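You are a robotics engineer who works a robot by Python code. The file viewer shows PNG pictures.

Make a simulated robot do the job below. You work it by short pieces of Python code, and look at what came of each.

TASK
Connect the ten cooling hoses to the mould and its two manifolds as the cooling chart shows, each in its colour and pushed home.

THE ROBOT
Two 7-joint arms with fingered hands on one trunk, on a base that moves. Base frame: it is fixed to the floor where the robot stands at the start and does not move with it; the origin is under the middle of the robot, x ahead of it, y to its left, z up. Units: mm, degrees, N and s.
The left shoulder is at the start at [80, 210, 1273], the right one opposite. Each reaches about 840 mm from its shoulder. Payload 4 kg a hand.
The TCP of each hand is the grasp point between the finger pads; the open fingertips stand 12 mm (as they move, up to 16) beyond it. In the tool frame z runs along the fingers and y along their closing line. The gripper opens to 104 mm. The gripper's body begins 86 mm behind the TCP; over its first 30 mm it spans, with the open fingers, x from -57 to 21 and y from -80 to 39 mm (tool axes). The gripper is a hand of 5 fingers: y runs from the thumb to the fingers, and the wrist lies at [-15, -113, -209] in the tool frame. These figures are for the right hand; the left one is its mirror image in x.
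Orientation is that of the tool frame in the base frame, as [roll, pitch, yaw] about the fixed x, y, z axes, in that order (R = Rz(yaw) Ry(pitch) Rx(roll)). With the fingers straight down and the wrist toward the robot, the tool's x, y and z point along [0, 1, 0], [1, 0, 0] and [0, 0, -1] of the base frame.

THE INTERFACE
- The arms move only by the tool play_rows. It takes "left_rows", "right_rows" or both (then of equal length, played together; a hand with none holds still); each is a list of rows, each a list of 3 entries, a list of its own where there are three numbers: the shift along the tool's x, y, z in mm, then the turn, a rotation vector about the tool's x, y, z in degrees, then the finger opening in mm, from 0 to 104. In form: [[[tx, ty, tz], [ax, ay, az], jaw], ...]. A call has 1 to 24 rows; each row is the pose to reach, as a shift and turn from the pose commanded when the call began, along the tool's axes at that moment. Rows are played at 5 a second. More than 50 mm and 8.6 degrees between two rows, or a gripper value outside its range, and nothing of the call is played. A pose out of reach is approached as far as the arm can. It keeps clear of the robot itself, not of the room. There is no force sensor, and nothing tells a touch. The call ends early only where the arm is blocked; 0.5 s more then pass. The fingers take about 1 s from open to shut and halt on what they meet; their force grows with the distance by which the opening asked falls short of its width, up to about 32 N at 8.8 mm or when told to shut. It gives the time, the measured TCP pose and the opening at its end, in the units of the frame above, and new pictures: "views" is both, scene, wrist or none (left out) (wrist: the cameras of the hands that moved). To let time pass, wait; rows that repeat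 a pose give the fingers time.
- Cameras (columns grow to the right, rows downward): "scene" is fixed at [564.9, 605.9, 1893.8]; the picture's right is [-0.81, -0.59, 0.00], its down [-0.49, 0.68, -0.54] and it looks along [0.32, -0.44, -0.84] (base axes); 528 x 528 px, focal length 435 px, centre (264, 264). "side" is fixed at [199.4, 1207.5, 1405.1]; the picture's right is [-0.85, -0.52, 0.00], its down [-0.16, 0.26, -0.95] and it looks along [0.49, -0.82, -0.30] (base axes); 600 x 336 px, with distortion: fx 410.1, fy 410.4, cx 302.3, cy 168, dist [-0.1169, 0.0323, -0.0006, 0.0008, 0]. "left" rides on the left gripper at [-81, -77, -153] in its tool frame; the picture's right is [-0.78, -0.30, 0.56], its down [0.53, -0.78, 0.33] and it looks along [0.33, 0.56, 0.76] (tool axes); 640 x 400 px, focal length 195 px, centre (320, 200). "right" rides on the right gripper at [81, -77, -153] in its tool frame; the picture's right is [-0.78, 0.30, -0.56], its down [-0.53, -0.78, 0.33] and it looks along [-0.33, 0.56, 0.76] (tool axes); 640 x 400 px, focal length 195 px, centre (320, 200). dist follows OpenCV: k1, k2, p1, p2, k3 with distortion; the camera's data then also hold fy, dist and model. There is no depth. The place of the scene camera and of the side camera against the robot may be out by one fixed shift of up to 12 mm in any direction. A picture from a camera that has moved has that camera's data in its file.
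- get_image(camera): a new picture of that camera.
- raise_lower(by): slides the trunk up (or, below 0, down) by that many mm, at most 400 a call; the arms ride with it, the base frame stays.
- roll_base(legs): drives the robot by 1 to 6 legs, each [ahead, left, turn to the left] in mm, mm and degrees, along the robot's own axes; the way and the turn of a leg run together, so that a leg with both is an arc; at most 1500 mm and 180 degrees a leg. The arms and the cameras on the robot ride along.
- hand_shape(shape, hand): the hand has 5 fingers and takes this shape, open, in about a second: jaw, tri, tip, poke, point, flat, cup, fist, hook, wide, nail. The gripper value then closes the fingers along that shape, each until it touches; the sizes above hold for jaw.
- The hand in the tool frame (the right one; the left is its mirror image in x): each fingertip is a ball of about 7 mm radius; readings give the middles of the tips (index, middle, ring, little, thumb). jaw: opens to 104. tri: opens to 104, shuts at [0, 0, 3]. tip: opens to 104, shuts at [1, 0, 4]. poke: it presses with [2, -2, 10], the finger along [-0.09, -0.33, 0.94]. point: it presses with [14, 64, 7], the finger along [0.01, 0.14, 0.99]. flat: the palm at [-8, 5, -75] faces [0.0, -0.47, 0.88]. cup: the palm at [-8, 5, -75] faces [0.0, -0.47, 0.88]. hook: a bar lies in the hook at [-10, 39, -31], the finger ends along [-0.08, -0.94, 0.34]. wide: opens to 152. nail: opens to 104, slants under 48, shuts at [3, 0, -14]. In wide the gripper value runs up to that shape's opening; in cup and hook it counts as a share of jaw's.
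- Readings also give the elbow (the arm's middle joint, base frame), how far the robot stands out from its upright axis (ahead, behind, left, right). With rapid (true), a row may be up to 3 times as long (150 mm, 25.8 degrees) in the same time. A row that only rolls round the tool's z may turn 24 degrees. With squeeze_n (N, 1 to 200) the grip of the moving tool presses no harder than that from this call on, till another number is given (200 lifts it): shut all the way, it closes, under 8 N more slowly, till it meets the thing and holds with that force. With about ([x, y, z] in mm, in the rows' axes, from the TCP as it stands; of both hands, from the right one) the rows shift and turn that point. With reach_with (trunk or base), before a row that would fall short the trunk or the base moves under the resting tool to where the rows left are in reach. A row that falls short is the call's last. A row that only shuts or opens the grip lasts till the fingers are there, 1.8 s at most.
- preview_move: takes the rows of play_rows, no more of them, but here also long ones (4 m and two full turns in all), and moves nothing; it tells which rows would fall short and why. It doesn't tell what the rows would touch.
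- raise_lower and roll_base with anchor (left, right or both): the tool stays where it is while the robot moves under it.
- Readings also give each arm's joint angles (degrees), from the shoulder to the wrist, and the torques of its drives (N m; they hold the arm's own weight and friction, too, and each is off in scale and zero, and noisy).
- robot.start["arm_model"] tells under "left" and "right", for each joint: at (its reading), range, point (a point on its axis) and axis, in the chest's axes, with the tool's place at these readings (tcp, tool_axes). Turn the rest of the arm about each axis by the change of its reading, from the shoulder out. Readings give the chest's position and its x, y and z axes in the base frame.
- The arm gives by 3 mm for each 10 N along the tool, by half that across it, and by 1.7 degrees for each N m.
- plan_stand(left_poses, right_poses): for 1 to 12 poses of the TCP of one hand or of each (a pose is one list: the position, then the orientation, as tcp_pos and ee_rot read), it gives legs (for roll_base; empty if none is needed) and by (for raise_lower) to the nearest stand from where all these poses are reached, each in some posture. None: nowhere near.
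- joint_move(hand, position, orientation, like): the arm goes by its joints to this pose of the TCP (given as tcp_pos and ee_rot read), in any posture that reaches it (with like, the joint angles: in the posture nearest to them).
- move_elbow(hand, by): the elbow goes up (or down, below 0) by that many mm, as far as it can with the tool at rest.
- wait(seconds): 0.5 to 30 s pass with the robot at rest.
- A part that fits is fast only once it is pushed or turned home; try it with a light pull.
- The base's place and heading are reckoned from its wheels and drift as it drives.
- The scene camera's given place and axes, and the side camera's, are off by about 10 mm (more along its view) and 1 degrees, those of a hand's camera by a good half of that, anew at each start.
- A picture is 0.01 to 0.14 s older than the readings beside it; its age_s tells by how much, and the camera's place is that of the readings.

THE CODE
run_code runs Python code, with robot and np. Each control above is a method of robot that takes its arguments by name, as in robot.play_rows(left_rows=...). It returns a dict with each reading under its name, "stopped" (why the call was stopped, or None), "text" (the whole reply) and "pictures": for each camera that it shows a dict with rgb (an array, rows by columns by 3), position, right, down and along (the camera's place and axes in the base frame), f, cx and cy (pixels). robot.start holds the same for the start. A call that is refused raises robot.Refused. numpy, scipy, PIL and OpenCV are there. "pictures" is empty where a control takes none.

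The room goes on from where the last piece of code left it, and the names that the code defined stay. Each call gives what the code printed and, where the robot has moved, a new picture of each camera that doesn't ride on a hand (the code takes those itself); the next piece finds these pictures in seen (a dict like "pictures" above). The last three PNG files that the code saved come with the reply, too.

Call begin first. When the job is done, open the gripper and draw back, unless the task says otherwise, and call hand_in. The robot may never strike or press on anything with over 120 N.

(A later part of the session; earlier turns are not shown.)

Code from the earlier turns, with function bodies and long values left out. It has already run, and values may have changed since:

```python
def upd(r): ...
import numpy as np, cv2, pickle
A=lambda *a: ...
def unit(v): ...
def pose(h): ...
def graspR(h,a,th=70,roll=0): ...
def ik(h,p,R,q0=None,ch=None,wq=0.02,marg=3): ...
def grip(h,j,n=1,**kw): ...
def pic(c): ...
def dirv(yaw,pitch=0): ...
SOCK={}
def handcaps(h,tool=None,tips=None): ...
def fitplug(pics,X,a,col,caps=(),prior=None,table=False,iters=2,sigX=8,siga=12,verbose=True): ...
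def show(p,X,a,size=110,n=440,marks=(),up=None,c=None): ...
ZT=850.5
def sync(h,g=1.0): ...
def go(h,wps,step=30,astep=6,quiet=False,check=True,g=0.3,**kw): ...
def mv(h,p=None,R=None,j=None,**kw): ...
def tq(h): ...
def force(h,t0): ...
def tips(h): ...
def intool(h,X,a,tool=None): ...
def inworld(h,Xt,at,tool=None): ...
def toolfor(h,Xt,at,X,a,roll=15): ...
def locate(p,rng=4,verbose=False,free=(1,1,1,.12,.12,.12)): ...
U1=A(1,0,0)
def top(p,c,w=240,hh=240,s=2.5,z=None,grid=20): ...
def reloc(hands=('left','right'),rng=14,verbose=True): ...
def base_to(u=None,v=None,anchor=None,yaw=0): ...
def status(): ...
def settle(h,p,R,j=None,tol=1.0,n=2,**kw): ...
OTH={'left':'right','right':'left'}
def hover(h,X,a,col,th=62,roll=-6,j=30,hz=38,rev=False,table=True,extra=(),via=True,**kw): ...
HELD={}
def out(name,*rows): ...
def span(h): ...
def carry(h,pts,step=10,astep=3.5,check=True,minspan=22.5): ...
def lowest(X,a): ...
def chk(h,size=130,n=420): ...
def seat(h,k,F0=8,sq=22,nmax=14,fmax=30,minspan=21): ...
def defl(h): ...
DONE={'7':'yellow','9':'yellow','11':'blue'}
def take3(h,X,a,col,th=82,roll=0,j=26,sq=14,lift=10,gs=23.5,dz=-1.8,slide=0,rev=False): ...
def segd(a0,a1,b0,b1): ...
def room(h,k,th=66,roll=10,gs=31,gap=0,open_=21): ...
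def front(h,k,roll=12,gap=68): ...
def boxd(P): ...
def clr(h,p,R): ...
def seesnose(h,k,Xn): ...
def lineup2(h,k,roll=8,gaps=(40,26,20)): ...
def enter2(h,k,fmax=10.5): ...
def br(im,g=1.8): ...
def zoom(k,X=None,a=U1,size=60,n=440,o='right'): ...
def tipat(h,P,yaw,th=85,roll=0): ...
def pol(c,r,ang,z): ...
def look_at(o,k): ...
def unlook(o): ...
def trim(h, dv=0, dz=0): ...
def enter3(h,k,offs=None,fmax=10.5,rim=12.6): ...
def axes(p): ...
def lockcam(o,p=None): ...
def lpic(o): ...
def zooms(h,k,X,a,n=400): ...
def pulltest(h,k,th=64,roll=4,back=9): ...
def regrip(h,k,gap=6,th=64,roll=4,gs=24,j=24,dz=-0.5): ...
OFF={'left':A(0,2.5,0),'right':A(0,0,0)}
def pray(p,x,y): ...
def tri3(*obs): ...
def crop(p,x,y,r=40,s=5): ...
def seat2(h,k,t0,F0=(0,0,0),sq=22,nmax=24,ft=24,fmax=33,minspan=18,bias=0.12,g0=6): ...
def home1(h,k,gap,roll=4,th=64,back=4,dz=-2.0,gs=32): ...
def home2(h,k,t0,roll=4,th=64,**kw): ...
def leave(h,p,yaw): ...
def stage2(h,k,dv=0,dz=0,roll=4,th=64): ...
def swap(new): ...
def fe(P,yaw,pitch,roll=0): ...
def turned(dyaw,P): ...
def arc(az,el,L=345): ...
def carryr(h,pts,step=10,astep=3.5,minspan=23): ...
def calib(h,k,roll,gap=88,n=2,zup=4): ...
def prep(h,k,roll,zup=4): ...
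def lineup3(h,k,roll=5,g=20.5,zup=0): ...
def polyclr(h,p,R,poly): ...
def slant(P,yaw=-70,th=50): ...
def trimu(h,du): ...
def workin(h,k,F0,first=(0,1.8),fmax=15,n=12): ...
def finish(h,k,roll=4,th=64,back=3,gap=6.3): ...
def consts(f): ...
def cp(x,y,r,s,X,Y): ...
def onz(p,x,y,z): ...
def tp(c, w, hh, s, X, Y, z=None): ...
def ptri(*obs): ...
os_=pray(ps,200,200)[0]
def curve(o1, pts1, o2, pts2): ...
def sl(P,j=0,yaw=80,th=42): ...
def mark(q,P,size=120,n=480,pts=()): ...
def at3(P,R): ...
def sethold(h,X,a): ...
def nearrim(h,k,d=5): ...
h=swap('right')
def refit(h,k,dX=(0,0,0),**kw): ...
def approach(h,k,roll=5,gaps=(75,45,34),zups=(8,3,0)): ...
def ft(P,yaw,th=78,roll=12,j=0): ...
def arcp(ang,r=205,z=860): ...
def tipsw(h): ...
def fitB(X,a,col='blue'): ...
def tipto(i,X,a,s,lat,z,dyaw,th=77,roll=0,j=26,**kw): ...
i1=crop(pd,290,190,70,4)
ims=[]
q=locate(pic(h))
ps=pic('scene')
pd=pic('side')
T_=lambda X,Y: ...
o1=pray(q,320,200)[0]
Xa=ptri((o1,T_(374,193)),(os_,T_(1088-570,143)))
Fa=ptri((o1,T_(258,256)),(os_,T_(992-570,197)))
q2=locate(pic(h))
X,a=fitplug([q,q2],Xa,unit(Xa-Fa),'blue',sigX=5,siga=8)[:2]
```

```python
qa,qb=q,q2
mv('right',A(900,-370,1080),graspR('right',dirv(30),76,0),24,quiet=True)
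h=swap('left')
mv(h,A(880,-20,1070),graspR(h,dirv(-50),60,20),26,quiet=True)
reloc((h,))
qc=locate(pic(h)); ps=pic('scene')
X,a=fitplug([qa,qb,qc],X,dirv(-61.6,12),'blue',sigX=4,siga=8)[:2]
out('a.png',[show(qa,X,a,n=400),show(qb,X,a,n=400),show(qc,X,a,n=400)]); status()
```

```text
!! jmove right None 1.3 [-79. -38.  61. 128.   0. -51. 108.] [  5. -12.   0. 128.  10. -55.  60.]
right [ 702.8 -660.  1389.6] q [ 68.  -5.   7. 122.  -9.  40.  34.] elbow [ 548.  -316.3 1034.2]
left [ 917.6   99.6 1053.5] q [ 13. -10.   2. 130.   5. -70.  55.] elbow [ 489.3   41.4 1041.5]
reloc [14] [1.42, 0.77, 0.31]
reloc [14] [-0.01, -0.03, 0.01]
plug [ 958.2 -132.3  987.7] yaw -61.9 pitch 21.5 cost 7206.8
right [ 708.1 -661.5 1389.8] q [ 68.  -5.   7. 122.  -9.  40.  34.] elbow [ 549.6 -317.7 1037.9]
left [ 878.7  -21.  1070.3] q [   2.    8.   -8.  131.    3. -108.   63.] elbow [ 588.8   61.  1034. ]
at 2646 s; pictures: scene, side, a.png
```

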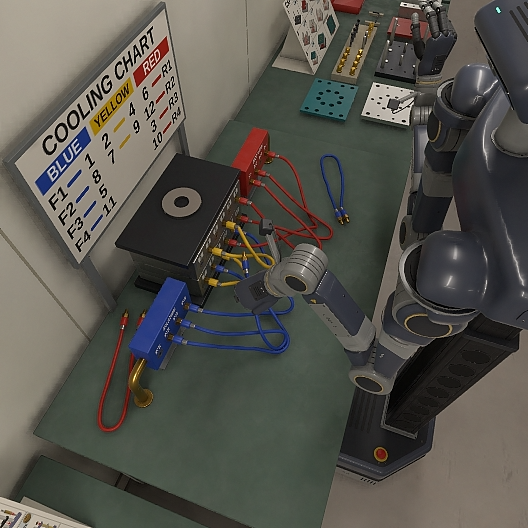

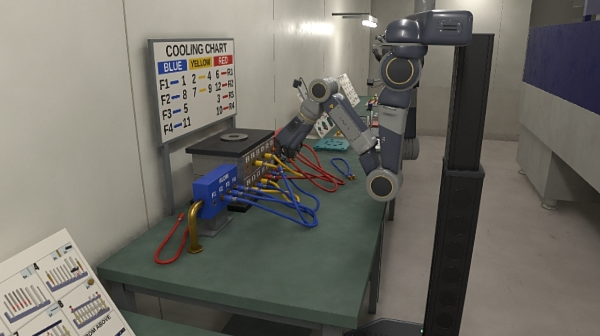

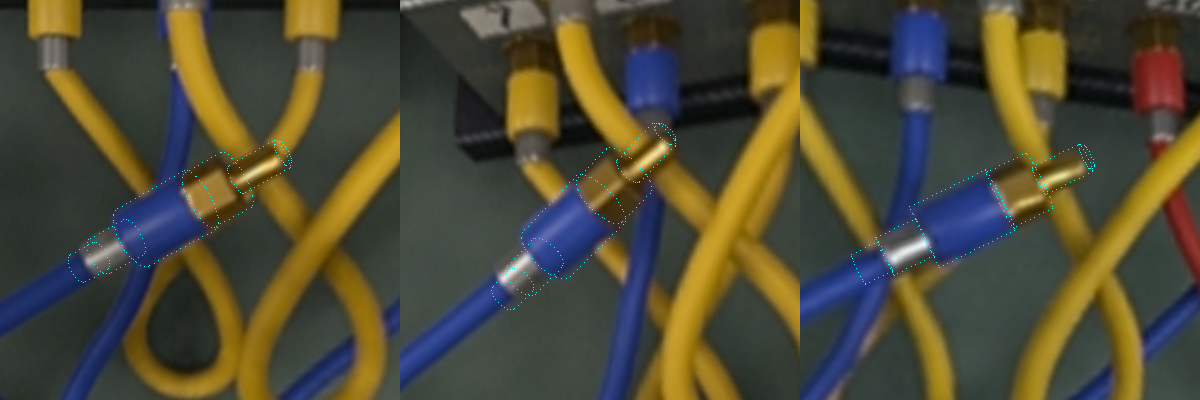

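```python
y2=np.array([[1047,-117.4,996],[1000,-117.4,996],[975,-128,985],[950,-150,972],[920,-175,960]],float)
def airpose(X,a,th=76,roll=0,gs=23.5,deep=1.0):
    R=graspR(h,a,th,roll); return X-gs*a-R@A(0,0,3.2-deep),R
p,R=airpose(X,a); print(polyclr(h,p,R,y2),min(clr(h,p,R)),ik(h,p,R))
go(h,[(p-80*R[:,2],R,26),(p-28*R[:,2],R,26)],step=10,quiet=True)
qd=locate(pic(h))
X2_,a2_=fitplug([qa,qb,qc,qd],X,a,'blue',caps=handcaps(h),sigX=3,siga=5)[:2]
qr=pic(h)
out('a.png',[show(qd,X2_,a2_,n=400),show(qr,X2_,a2_,n=400)])
print(pray(qd,320,200)[0]-pray(qr,320,200)[0])
```

```text
3.364663687646548 66.0 (array([ -7.6,  -3.1, -17.4, 110. , -14. , -59.3,  66.4]), np.float64(0.011877208500553162))
plug [ 957.9 -132.7  988.8] yaw -62.5 pitch 23.4 cost 10311.2
[-0.2  1.7  0.4]
at 2649 s; pictures: scene, side, a.png
```

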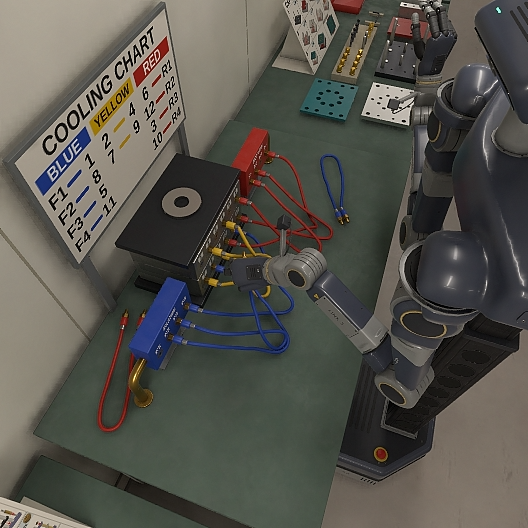

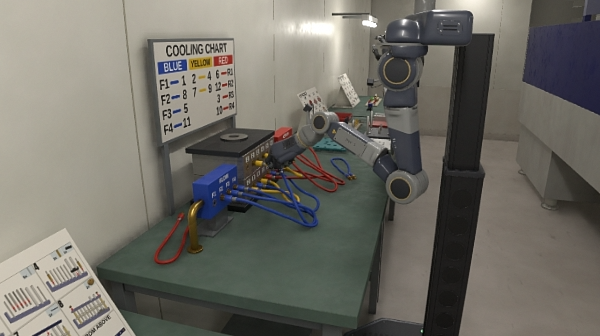

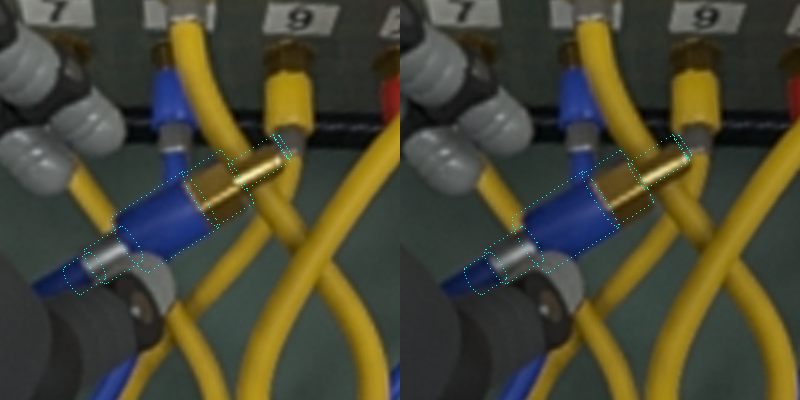

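```python
X,a=X2_+A(0,0,-0.6),unit(a+a2_)
off=A(0,-1.2,-0.3)
p,R=airpose(X+off,a)
go(h,[(p,R,26)],step=5,quiet=True)
settle(h,p,R,26,quiet=True)
qd=locate(pic(h)); i1=show(qd,X,a,n=400)
grip(h,0,n=3,squeeze_n=14); print(span(h),tips(h))
qd=locate(pic(h)); 
X3_,a3_=fitplug([qd],X,a,'blue',caps=handcaps(h),sigX=2,siga=5)[:2]
HELD[h]=(*intool(h,X3_+off,a3_),'blue'); print(HELD[h], HELD[h][0]-23.5*HELD[h][1])
out('a.png',[i1,show(qd,X3_,a3_,n=400)])
```

```text
Traceback (most recent call last):
  File "code314", line 5, in <module>
    settle(h,p,R,26,quiet=True)
    ~~~~~~^^^^^^^^^^^^^^^^^^^^^
  File "code64", line 4, in settle
    mv(h,p,R,j,g=0,quiet=True,**kw)
    ~~^^^^^^^^^^^^^^^^^^^^^^^^^^^^^
TypeError: mv() got multiple values for keyword argument 'quiet'
at 2651 s; pictures: scene, side
```

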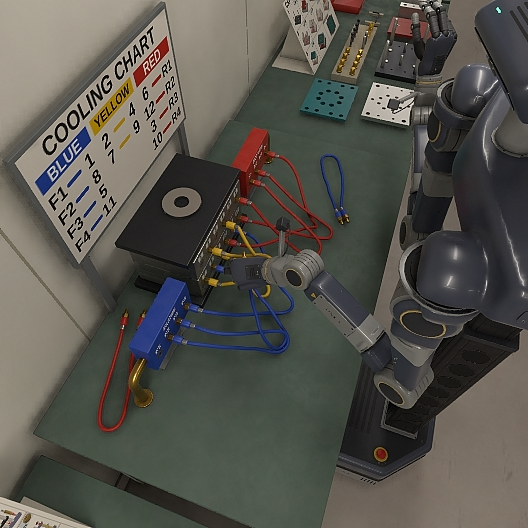

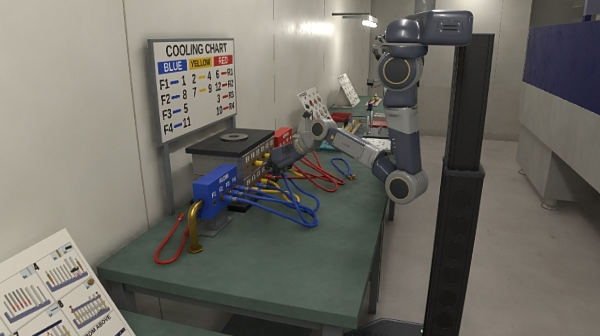

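```python
print(pose(h)[0]-p)
qd=locate(pic(h))
X3_,a3_=fitplug([qd],X,a,'blue',caps=handcaps(h),sigX=2,siga=5)[:2]
T=tipsw(h)-off-X3_; n=np.cross(A(0,0,1),a); n=unit(n); w=np.cross(a,n)
print(np.c_[T@a,T@n,T@w].round(1))
out('a.png',[show(qd,X,a,n=400),show(qd,X3_,a3_,n=400)])
```

```text
[ 0.9 -0.5  0. ]
plug [ 953.7 -133.7  998.6] yaw -67.0 pitch 35.6 cost 4873.6
[[-17.2  24.2  -9.4]
 [-34.1  24.5 -13.9]
 [-25.9 -16.5 -11.5]]
at 2651 s; pictures: a.png
```

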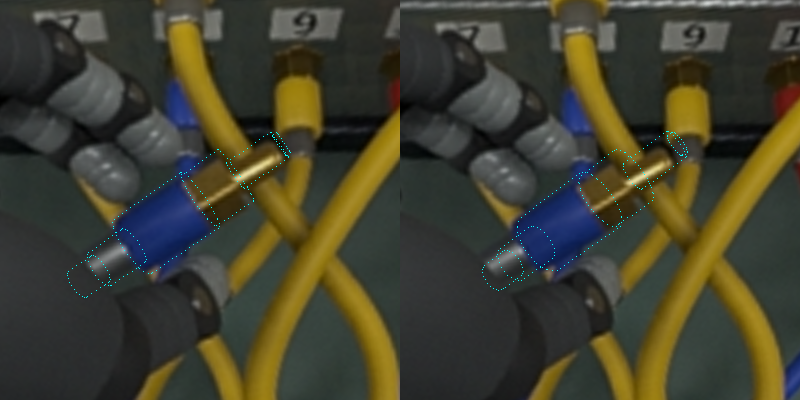

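```python
grip(h,0,n=3,squeeze_n=14); print(span(h),tips(h))
HELD[h]=(*intool(h,X+off,a),'blue'); print(HELD[h], HELD[h][0]-23.5*HELD[h][1])
qd=pic(h)
out('a.png',[show(qd,X+off,a,n=400)])
```

```text
26.15 [[-8.5, 11.0, 3.6], [8.3, 11.9, 3.8], [-0.2, -14.7, 3.8]]
(array([-22.1,  -0.7,   8. ]), array([-1. , -0. ,  0.2]), 'blue') [ 0.7 -0.6  2.3]
at 2653 s; pictures: scene, side, a.png
```

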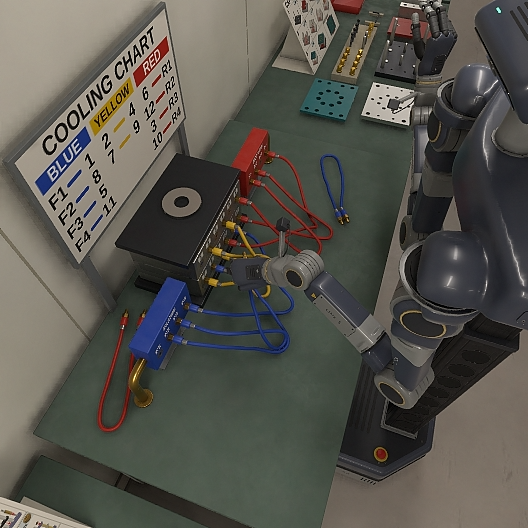

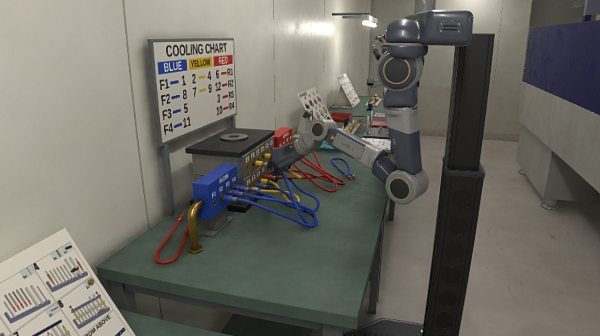

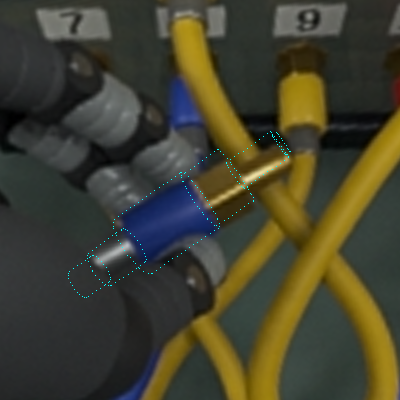

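```python
sync(h)
carry(h,[(A(935,-125,1025),dirv(-65,20),0)],minspan=23.5,step=8,astep=3)
base_to(370,-200,anchor=h)
ims=[]
for P,yaw,pit in [(A(840,-130,990),-80,15),(A(770,-170,920),-100,5),(A(745,-225,890),-110,0)]:
    carry(h,[(P,dirv(yaw,pit),0)],minspan=24,step=8,astep=3)
    ps=pic('scene'); pd=pic('side'); ims.append(np.vstack([crop(ps,270,305,65,3),crop(pd,295,200,65,3)]))
out('a.png',ims); status()
```

```text
spans [26.2] at [ 926.1 -102.6 1018. ] q [ -7.  -4. -17. 119. -11. -68.  60.]
base [ 374.4 -198.2    0.5] None
   spans [27.3] at [ 836.4 -106.9  984.7] q [  4.   1. -10. 111.  14. -68.  25.]
   spans [26.8] at [ 773.9 -147.   918.6] q [ -0.  -8. -13. 108.  14. -62.   7.]
   spans [26.0] at [ 754.  -201.6  892.4] q [ -7.  -6. -19. 103.   7. -58.   8.]
right [ 594.6 -708.8 1389.9] q [ 68.  -5.   7. 122.  -9.  40.  34.] elbow [ 439.8 -364.9 1037.8]
left [ 754.  -201.6  892.4] q [ -7.  -6. -19. 103.   7. -58.   8.] elbow [ 400.4   24.7 1035.5]
at 2665 s; pictures: scene, side, a.png
```

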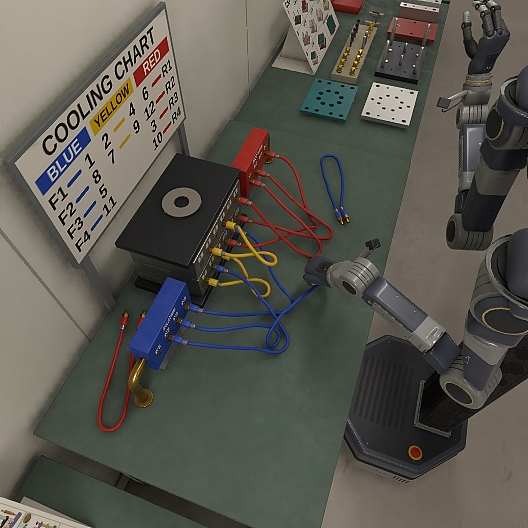

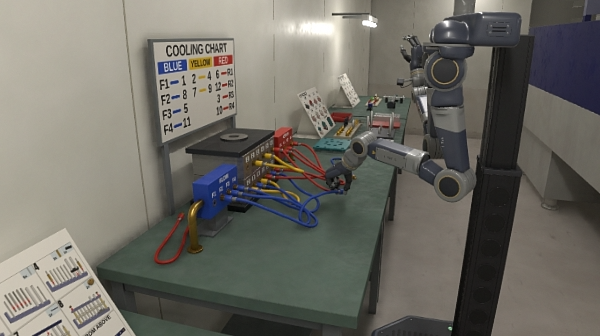

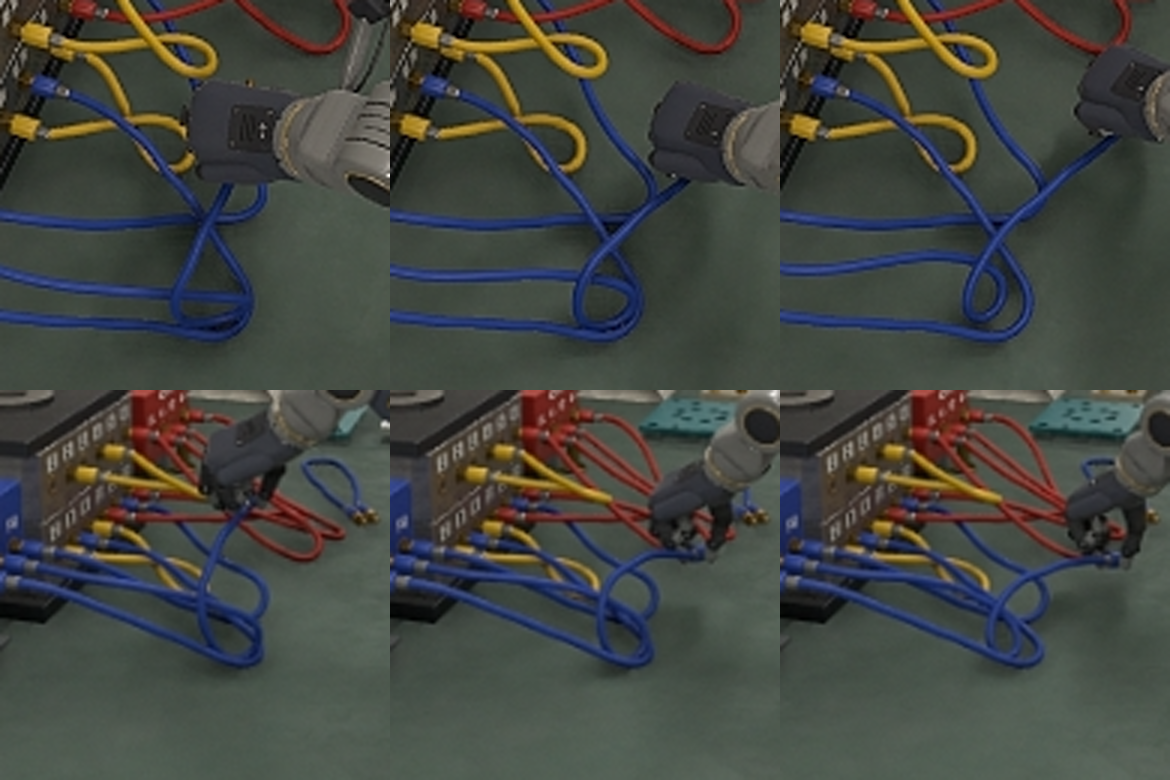

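```python
ims=[]; t0=tq(h)
for P,yaw,roll in [(A(735,-255,876),-115,-10),(A(720,-285,876),-120,-16),(A(708,-310,876),-122,-18)]:
    carry(h,[(P,dirv(yaw,0),roll)],minspan=24,step=5,astep=3)
    print(force(h,t0).round(1))
    ps=pic('scene'); pd=pic('side'); ims.append(np.vstack([crop(ps,280,295,65,3),crop(pd,300,200,65,3)]))
out('a.png',ims)
```

```text
spans [26.0] at [ 744.3 -233.7  879.5] q [ -9. -12. -20. 100.   9. -41.   1.]
[-2.2  1.   1.3]
   spans [26.0] at [ 731.8 -264.   878.6] q [-12. -13. -21.  97.  12. -32.  -4.]
[-1.9  0.3  0.4]
   spans [26.0] at [ 720.9 -289.2  877.6] q [-12. -13. -26.  95.   8. -28.  -0.]
[-3.6  2.8  1.7]
at 2670 s; pictures: scene, side, a.png
```

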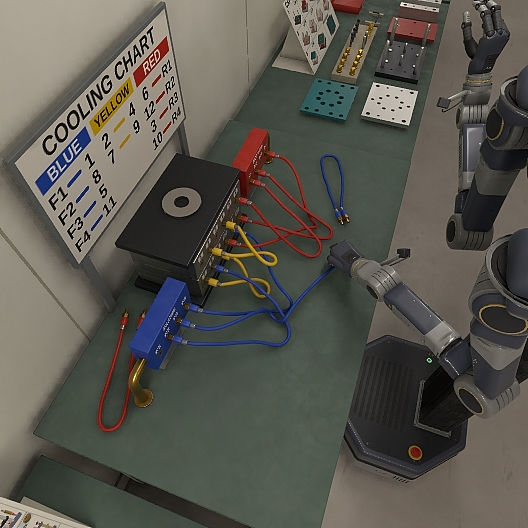

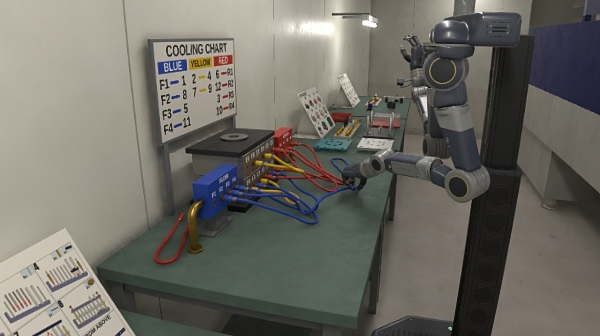

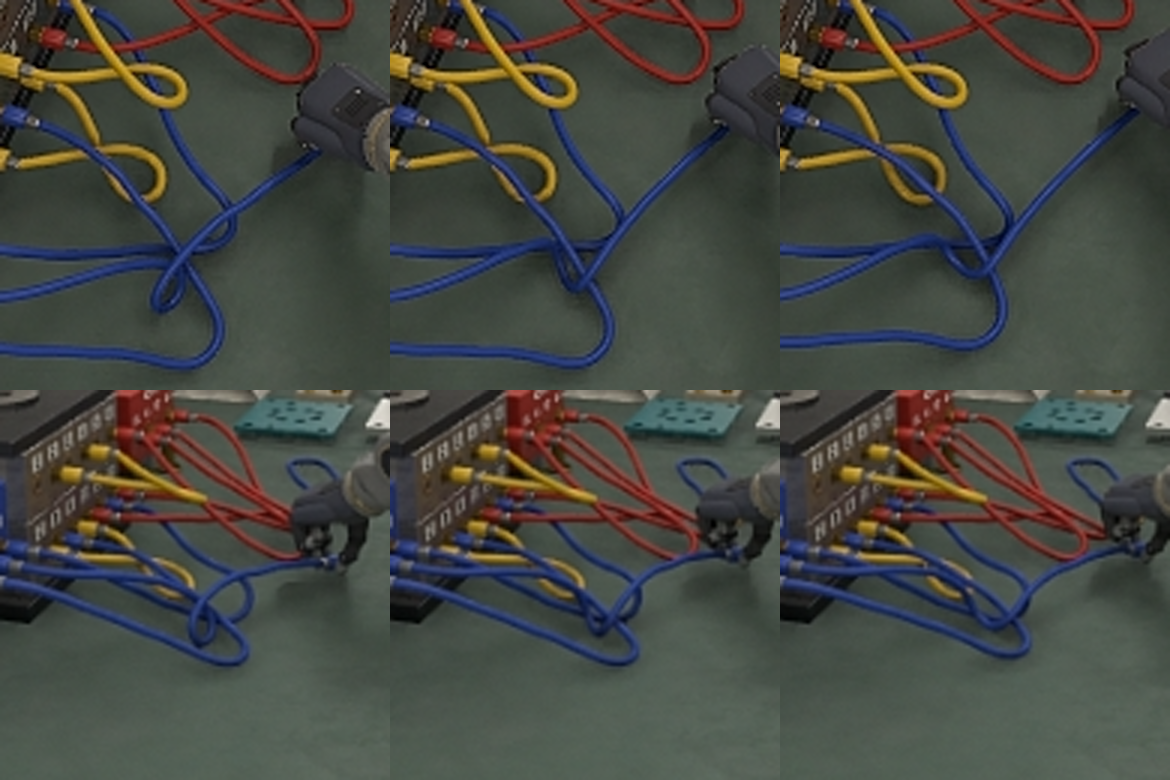

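```python
ims=[]
for P,yaw,pit,roll in [(A(745,-235,890),-112,0,-8),(A(790,-215,1010),-95,18,0),(A(870,-235,1060),-60,15,0)]:
    carry(h,[(P,dirv(yaw,pit),roll)],minspan=24,step=8,astep=3)
    ps=pic('scene'); pd=pic('side'); ims.append(np.vstack([crop(ps,270,295,65,3),crop(pd,290,190,65,3)]))
out('a.png',ims); status()
```

```text
spans [26.6] at [ 754.1 -213.6  894.2] q [ -7. -11. -19. 103.   9. -47.   2.]
   spans [26.6] at [ 793.6 -191.5 1004.8] q [ -2.   1. -15. 114.  18. -71.  23.]
   spans [26.8] at [ 858.3 -216.3 1056.4] q [-17.  20. -23. 107. -19. -87.  76.]
right [ 594.7 -709.1 1389.7] q [ 68.  -5.   7. 122.  -9.  40.  34.] elbow [ 437.  -364.6 1034.4]
left [ 858.3 -216.3 1056.4] q [-17.  20. -23. 107. -19. -87.  76.] elbow [ 535.1   -6.5 1047.6]
at 2679 s; pictures: scene, side, a.png
```

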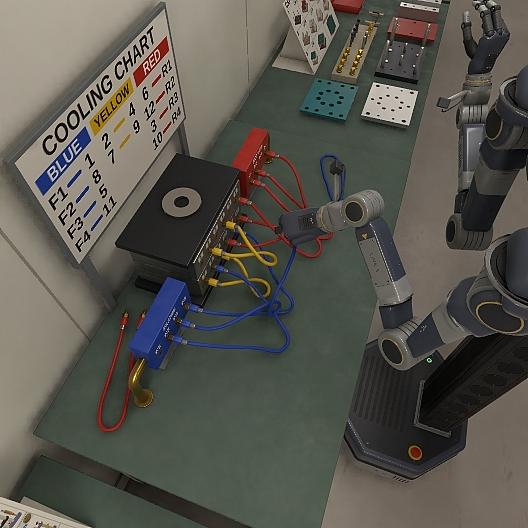

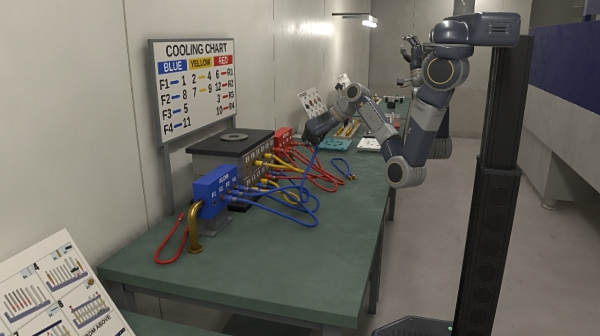

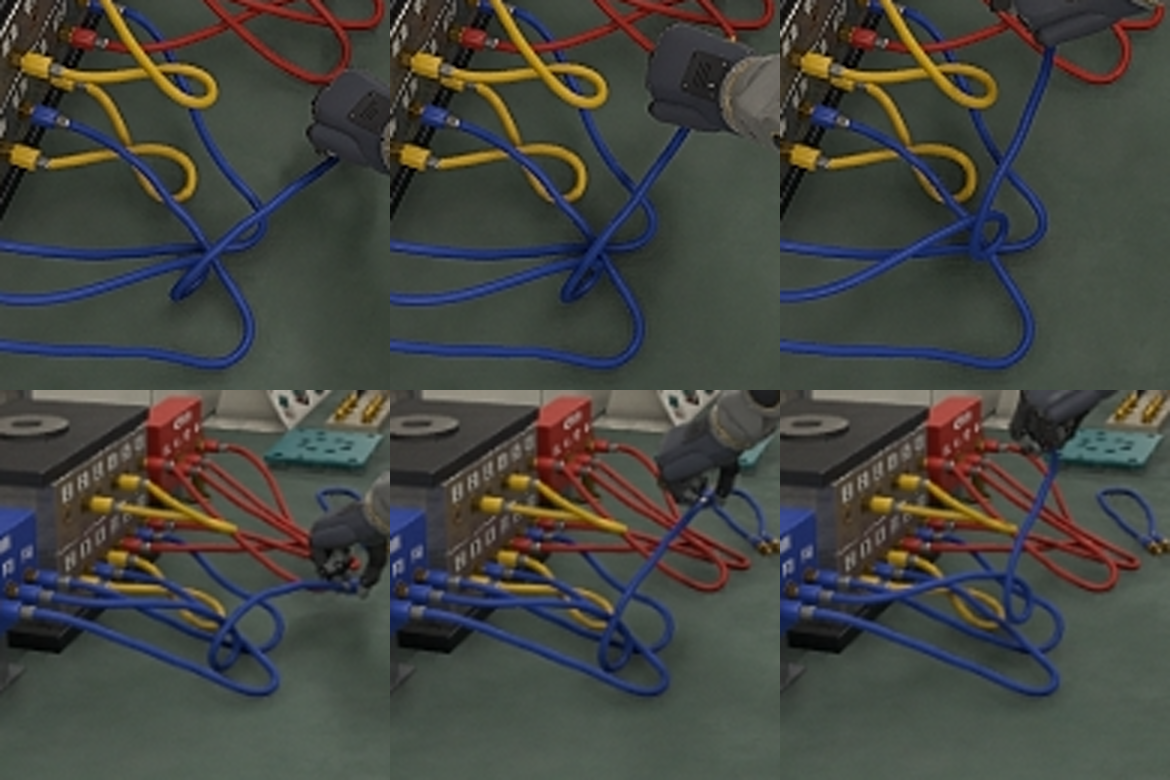

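```python
k='5'
carry(h,[(A(905,-245,1060),dirv(-35,10),0)],minspan=24,step=8,astep=3)
base_to(478,-285,anchor=h)
reloc((h,)); status()
carry(h,[(SOCK[k]+A(-95,0,50),U1,2)],minspan=24,step=8,astep=3)
look_at(OTH[h],k); lockcam(OTH[h]); OFF[h]=np.zeros(3)
X,a,ims=refit(h,k,sigX=5,siga=10)
out('a.png',ims)
```

```text
spans [27.6] at [ 885.4 -231.6 1058.8] q [ -28.   36.  -24.   87.  -29. -106.  100.]
base [ 472.6 -283.4    0.1] None
reloc [10] [0.37, 4.8, -0.07]
reloc [10] [0.01, -0.01, 0.0]
right [ 693.2 -790.4 1390. ] q [ 68.  -5.   7. 122.  -9.  40.  34.] elbow [ 540.7 -447.9 1035.3]
left [ 883.6 -225.8 1057.1] q [ -23.   14.  -26.  117.  -38. -111.   92.] elbow [ 610.4  -82.6 1040.4]
   spans [26.7] at [ 931.  -253.  1050.2] q [ -64.   43.   33.   81.  -66. -115.  103.]
   lock right [ 0.3 -0.3  1.3] [ 0. -0. -0.]
plug [ 951.5 -257.9 1041.6] yaw -5.0 pitch -14.3 cost 2863.9
   real-model [-1.  -2.2 -5.9] tip [-81.2  -4.2  41.4] [0.965, -0.085, -0.247]
at 2690 s; pictures: scene, side, a.png
```

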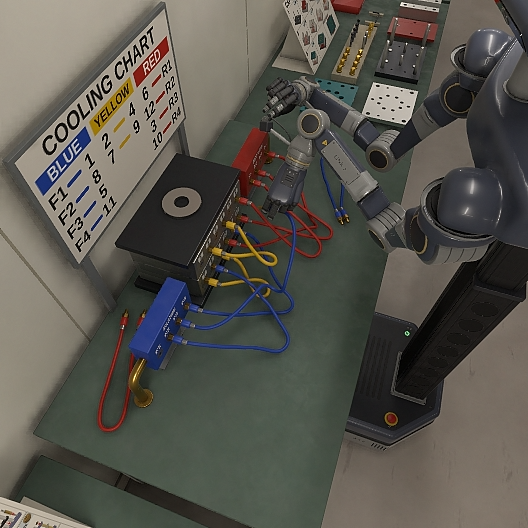

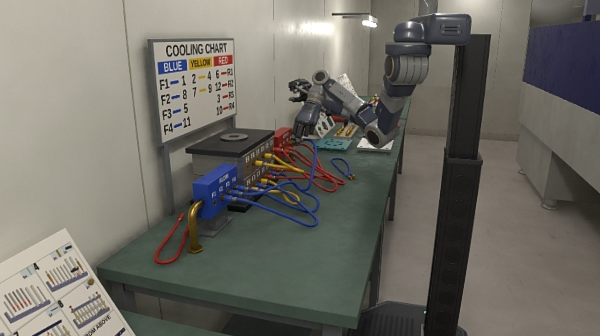

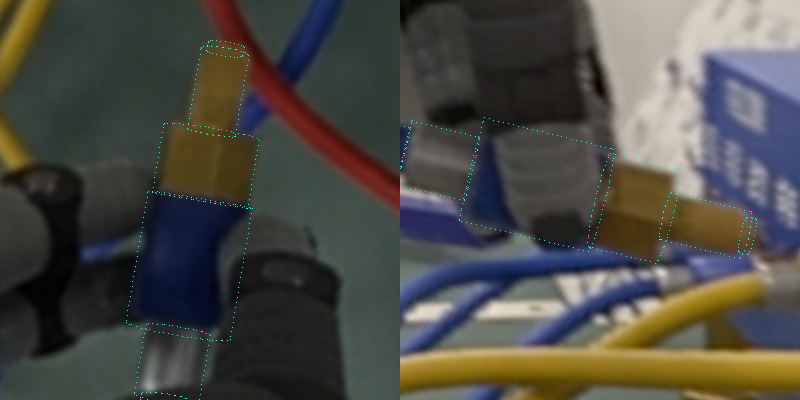

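```python
Xt,at=sethold(h,X,a); print(Xt-23.5*at,at)
for roll in [-2,0,2,4]:
    p,R=toolfor(h,Xt,at,SOCK[k]-6*U1,U1,roll); print(roll,min(clr(h,p,R)),room(h,k,roll=roll,open_=19.5))
X,a,ims,ok=approach(h,k,1,gaps=(80,52,30),zups=(45,35,22))
print(span(h))
out('a.png',ims)
```

```text
[ 0.9 -0.9  2.4] [-0.9 -0.1  0.5]
-2 12.0 {'6': 3.8, '4': 3.2}
0 12.0 {'6': 4.8, '4': 2.2}
2 12.0 {'6': 5.9, '4': 1.3}
4 12.0 {'6': 6.9, '4': 0.5}
plug [ 966.6 -256.1 1042.5] yaw 2.1 pitch -0.1 cost 3904.7
   real-model [-1.7  0.2 -0.6] tip [-65.5  -0.5  46. ] [0.999, 0.037, -0.001]
plug [ 997.8 -256.8 1032. ] yaw -2.2 pitch -2.8 cost 3128.9
   real-model [ 2.2 -0.4 -1.3] tip [-34.3  -2.4  34.8] [0.998, -0.039, -0.049]
plug [1017.7 -253.4 1018.5] yaw 2.4 pitch -1.6 cost 1720.5
   real-model [-0.4  0.4  2. ] tip [-14.4   2.2  21.7] [0.999, 0.041, -0.028]
27.2
at 2694 s; pictures: scene, side, a.png
```

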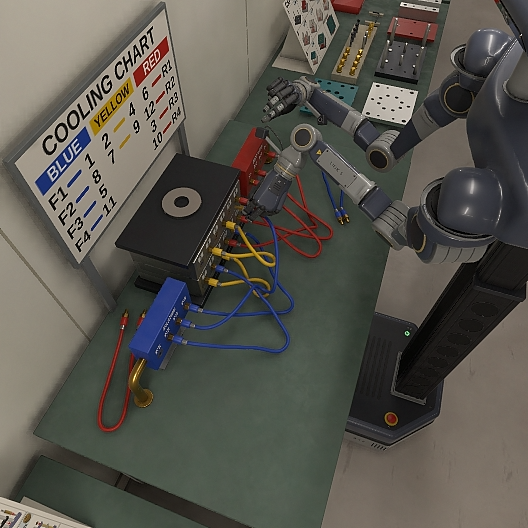

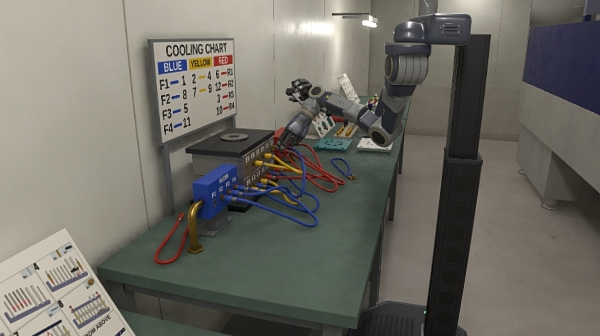

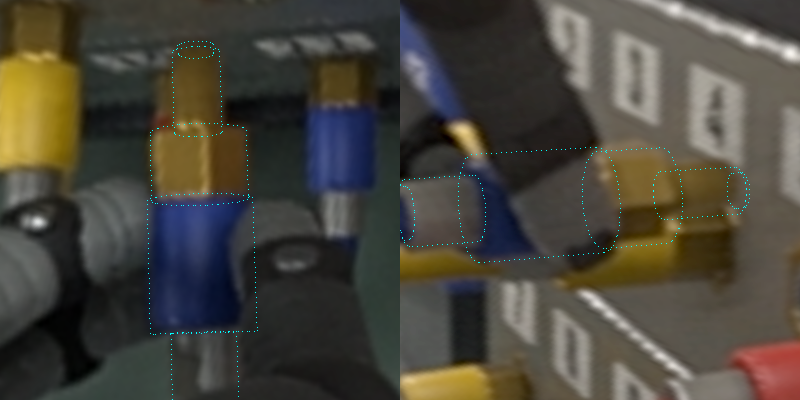

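```python
Xt,at=HELD[h][:2]
p,R=toolfor(h,Xt,at,SOCK[k]-27*U1+A(0,0,16),U1,0); mv(h,p,R,step=6,astep=3,quiet=True)
p,R=toolfor(h,Xt,at,SOCK[k]-24*U1,U1,0); mv(h,p,R,step=5,astep=3,quiet=True)
im2=nearrim(h,k)
out('a.png',im2)
```

```text
tip [-5.   0.2  0.9] span 26.2
at 2697 s; pictures: scene, side, a.png
```

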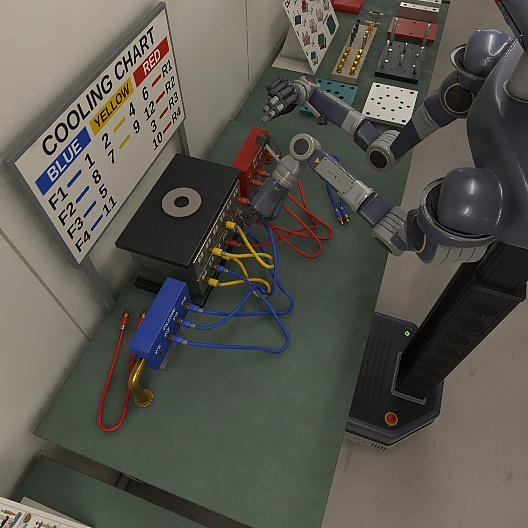

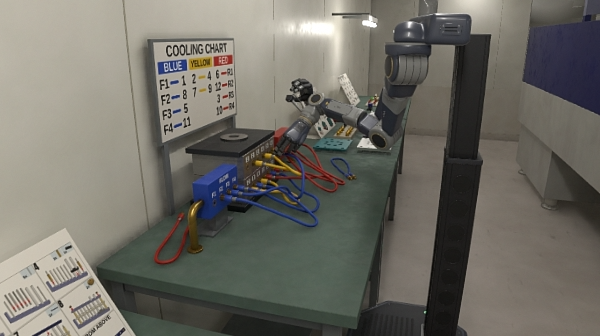

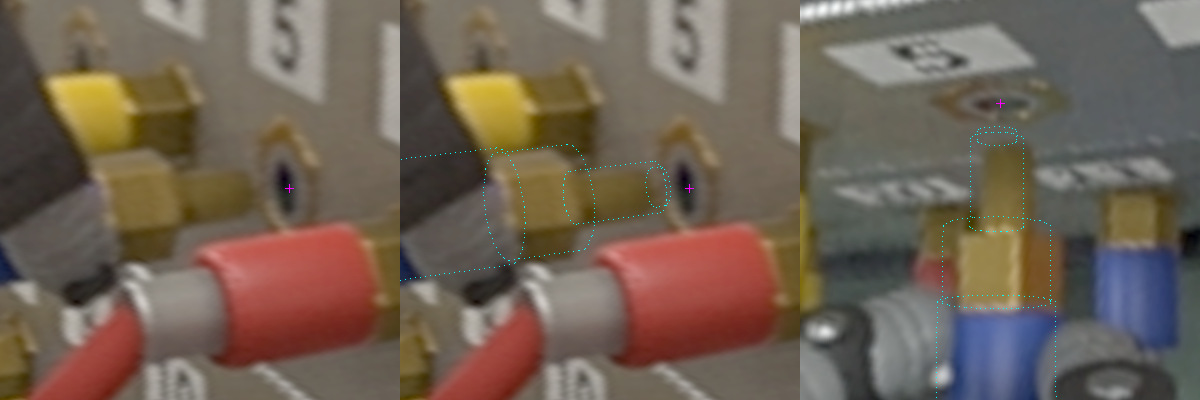

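```python
trimu(h,-1.5)
t0=stage2(h,k,-1.4,-0.5,roll=0)
print(DONE.get(k))
```

```text
try [0. 0.] 15.9(-0.0,0.2)F1 13.2(-1.4,1.2)F3 12.2(0.5,0.7)F3 10.7(-0.1,0.4)F5
   enter 10:F[7, -1, 0] s26 8:F[8, -1, 0] s27 6:F[6, -1, 1] s27 6:F[9, -1, 0] s27 5:F[10, -2, 0] s27 3:F[14, -1, -1] s27
   regrip off [1.4 2.1 0. ] err [-1.2  0.1  1.5]
   span 25.65 [[-9.1, 14.0, 4.4], [9.0, 11.9, 3.4], [0.2, -12.7, 2.7]] [-2.1 -0.8 -0.9] [[10.8, 5.5], [2.5, 4.5]]
   seat 5.5:F[2, 1, -3] s23 t0 | 6.8:F[6, 1, -1] s24 t1 | 6.5:F[10, 1, -1] s22 t2 | 7.0:F[14, 0, -2] s22 t2 | 7.0:F[17, -1, -1] s23 t3 | 6.0:F[19, -3, -2] s23 t3 | 5.8:F[21, 0, -1] s23 t3 | 5.5:F[22, -3, -1] s24 t3 | 5.2:F[21, -3, -1] s24 t3 | 5.2:F[24, -3, -1] s23 t3 | 2.0:F[19, -2, 0] s23 t3 | 2.0:F[23, -2, -1] s23 t3 cum [-2.8  1.2]
   regrip off [-0.4  1.4  0. ] err [ 0.1 -0.4 -0.8]
   pull F[-7, -1, 2] F[-10, 0, 2] F[-10, -1, 2] F[-14, -1, 1] span 26.4
   gap [[1.0, 1.0], [-1.5, 0.0]] labels 4 1
{'7': 'yellow', '9': 'yellow', '11': 'blue', '10': 'red', 'R4': 'red', '12': 'red', 'R2': 'red', '6': 'red', 'R1': 'red', 'F4': 'blue', '8': 'blue', 'F2': 'blue', '2': 'yellow', '4': 'yellow', 'F3': 'blue', '5': 'blue'}
blue
at 2729 s; pictures: scene, side, a.png
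```

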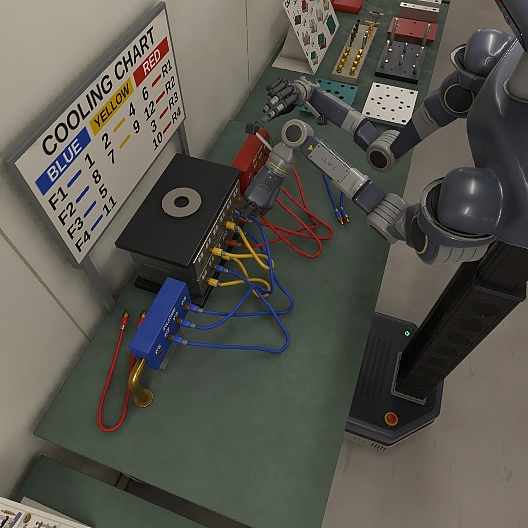

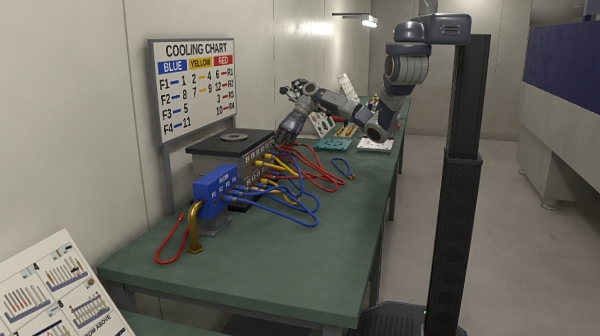

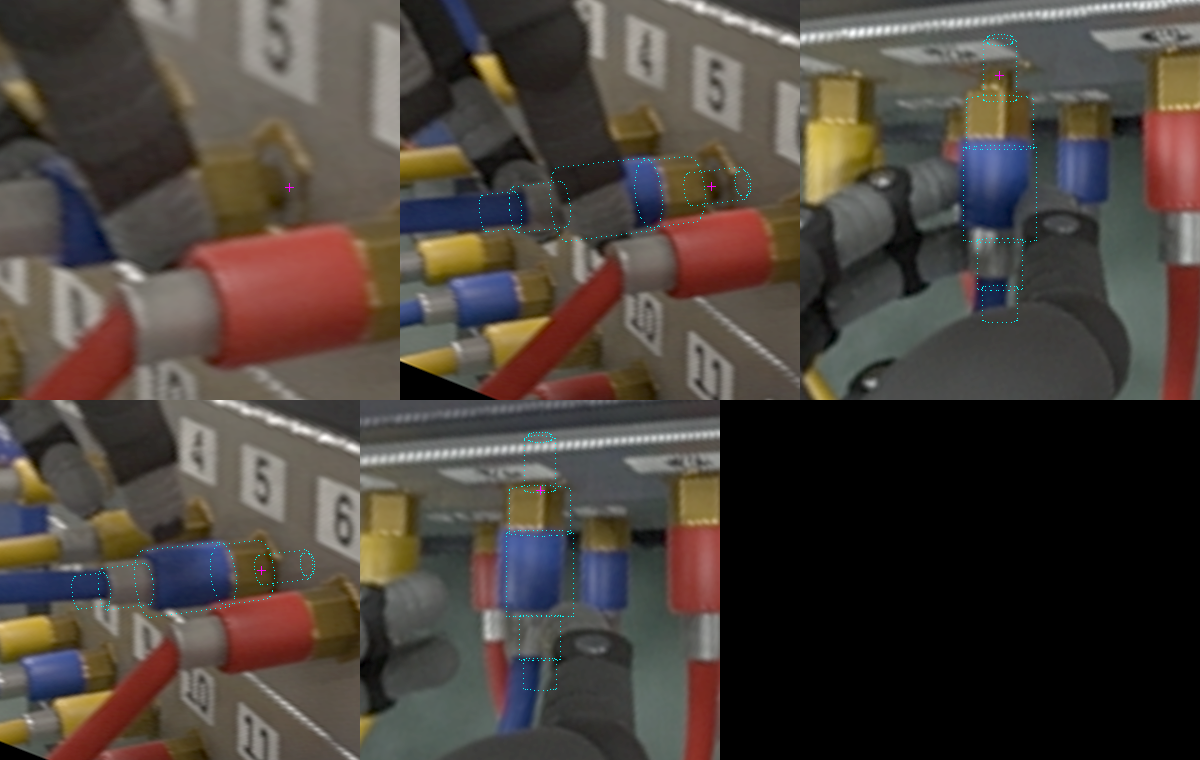

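```python
leave(h,(900,-110,1110),-10)
upd(robot.move_elbow(hand=h,by=-120)); status()
h=swap('right')
mv(h,A(900,-470,1100),graspR(h,dirv(50),77,0),26,quiet=True)
base_to(335,-285); base_to(335,-400)
mv(h,A(770,-480,1010),graspR(h,dirv(110),77,0),26,quiet=True)
reloc((h,)); status()
q=pic(h); ps=pic('scene')
out('a.png',[top(q,(780,-490),240,240,2.4),top(ps,(800,-550),400,400,1.44)])
```

```text
right [ 696.4 -792.2 1390.3] q [ 73.  -5.   2. 122.  -9.  40.  34.] elbow [ 543.7 -445.9 1034.8]
left [ 901.4 -110.5 1112.8] q [ -60.   35.   38.  113.  -70. -112.   64.] elbow [ 625.6 -216.3 1078.8]
right [ 908.7 -528.  1052.1] q [ 11. -10.   4. 130.   5. -70.  55.] elbow [ 483.8 -477.6 1043.1]
left [ 691.3  231.9 1390.7] q [ 72.  -5.   3. 122. -10.  40.  35.] elbow [ 539.2 -113.  1033.2]
base [ 339.  -290.5    0. ] None
base [ 327.  -398.1   -0.1] None
reloc [10] [2.09, 0.08, 0.17]
reloc [10] [-0.02, 0.02, -0.01]
right [ 771.5 -480.5 1011.2] q [  2.  10.  -9. 113.  19. -87.  -3.] elbow [ 442.4 -616.3 1035.9]
left [ 551.3  109.7 1391.5] q [ 72.  -5.   3. 122.  -9.  41.  34.] elbow [ 398.1 -235.4 1038.2]
at 2767 s; pictures: scene, side, a.png
```

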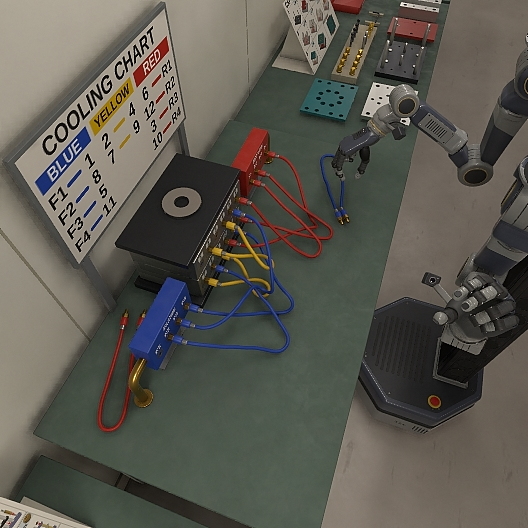

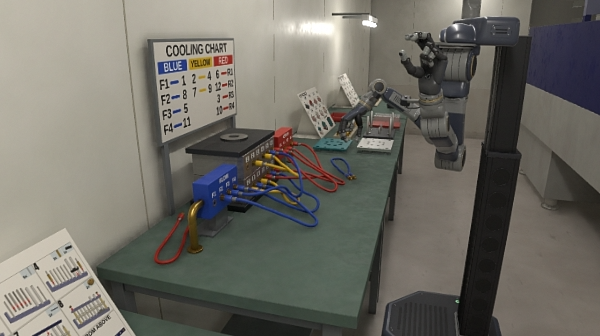

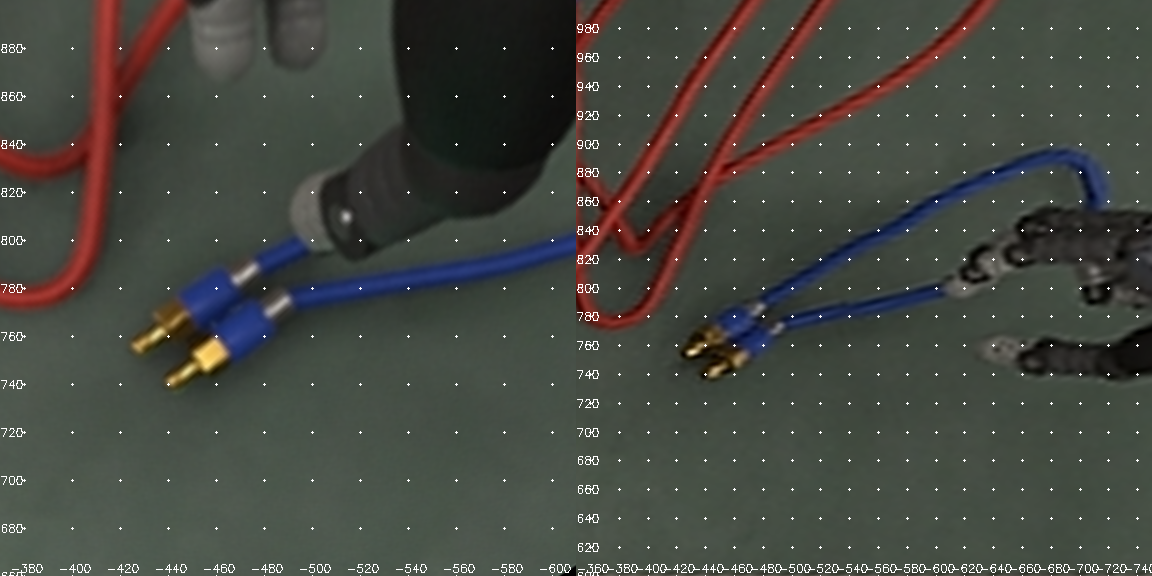

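```python
go(h,[ft(A(792,-552,920),100,80,0,26),ft(A(792,-552,860.5),100,80,0,26)],step=10,quiet=True)
q=pic(h); i1=top(q,(770,-490),200,200,2)
go(h,[ft(A(752,-558,860.5),105,80,0,26)],step=4,quiet=True)
q=pic(h); i2=top(q,(760,-490),200,200,2)
go(h,[ft(A(759,-557,862),105,80,0,26),ft(A(759,-550,930),110,80,0,26)],step=5,quiet=True)
q=pic(h); i3=top(q,(760,-490),200,200,2)
out('a.png',[i1,i2,i3])
```

```text
at 2777 s; pictures: scene, side, a.png
```

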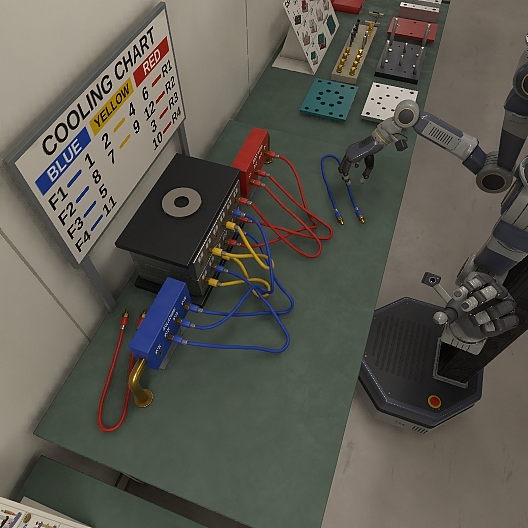

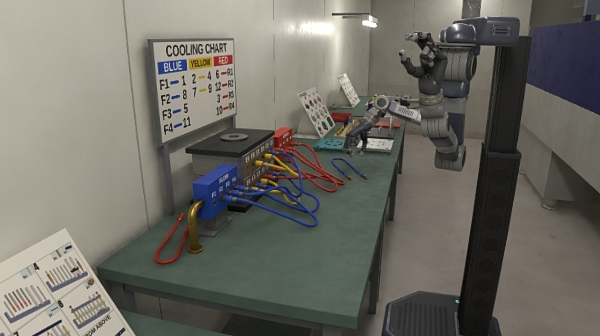

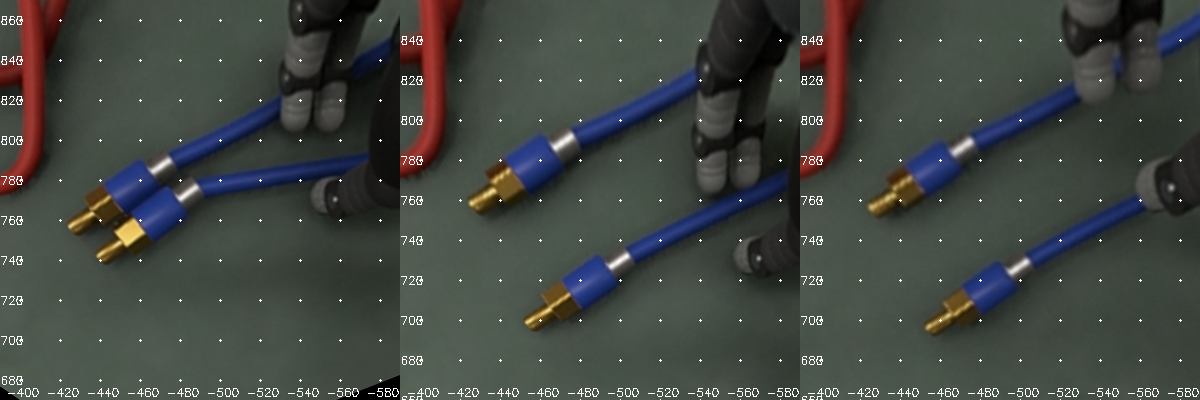

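```python
X,a,q=hover(h,A(712,-465,ZT+9.25),dirv(123),'blue',th=77,roll=0,j=26,via=False)
i1=br(show(q,X,a,n=400),1.3)
r=take3(h,X,a,'blue',th=77,j=26,dz=-2.2)
print(span(h)); status()
q=pic(h); out('a.png',[i1,br(show(q,*inworld(h,*HELD[h][:2]),n=400),1.3)])
```

```text
plug [ 704.8 -465.5  859.3] yaw 123.4 pitch -1.0 cost 45.4
   grasp error along -0.3 side 1.5, plug above tips -0.2
   grasp error along 1.4 side 2.1, plug above tips -0.5
   took: span 29.2 [[9.2, 14.4, 4.0], [-9.3, 15.2, 3.5], [-0.9, -14.4, 3.1]]
29.200000000000003
right [ 717.  -485.8  870.2] q [  4.  -7.  -5. 100.  30. -67. -33.] elbow [ 357.7 -611.2 1036.5]
left [ 552.   109.8 1391.3] q [ 72.  -5.   2. 122.  -9.  40.  34.] elbow [ 398.1 -235.4 1038.2]
at 2783 s; pictures: scene, side, a.png
```

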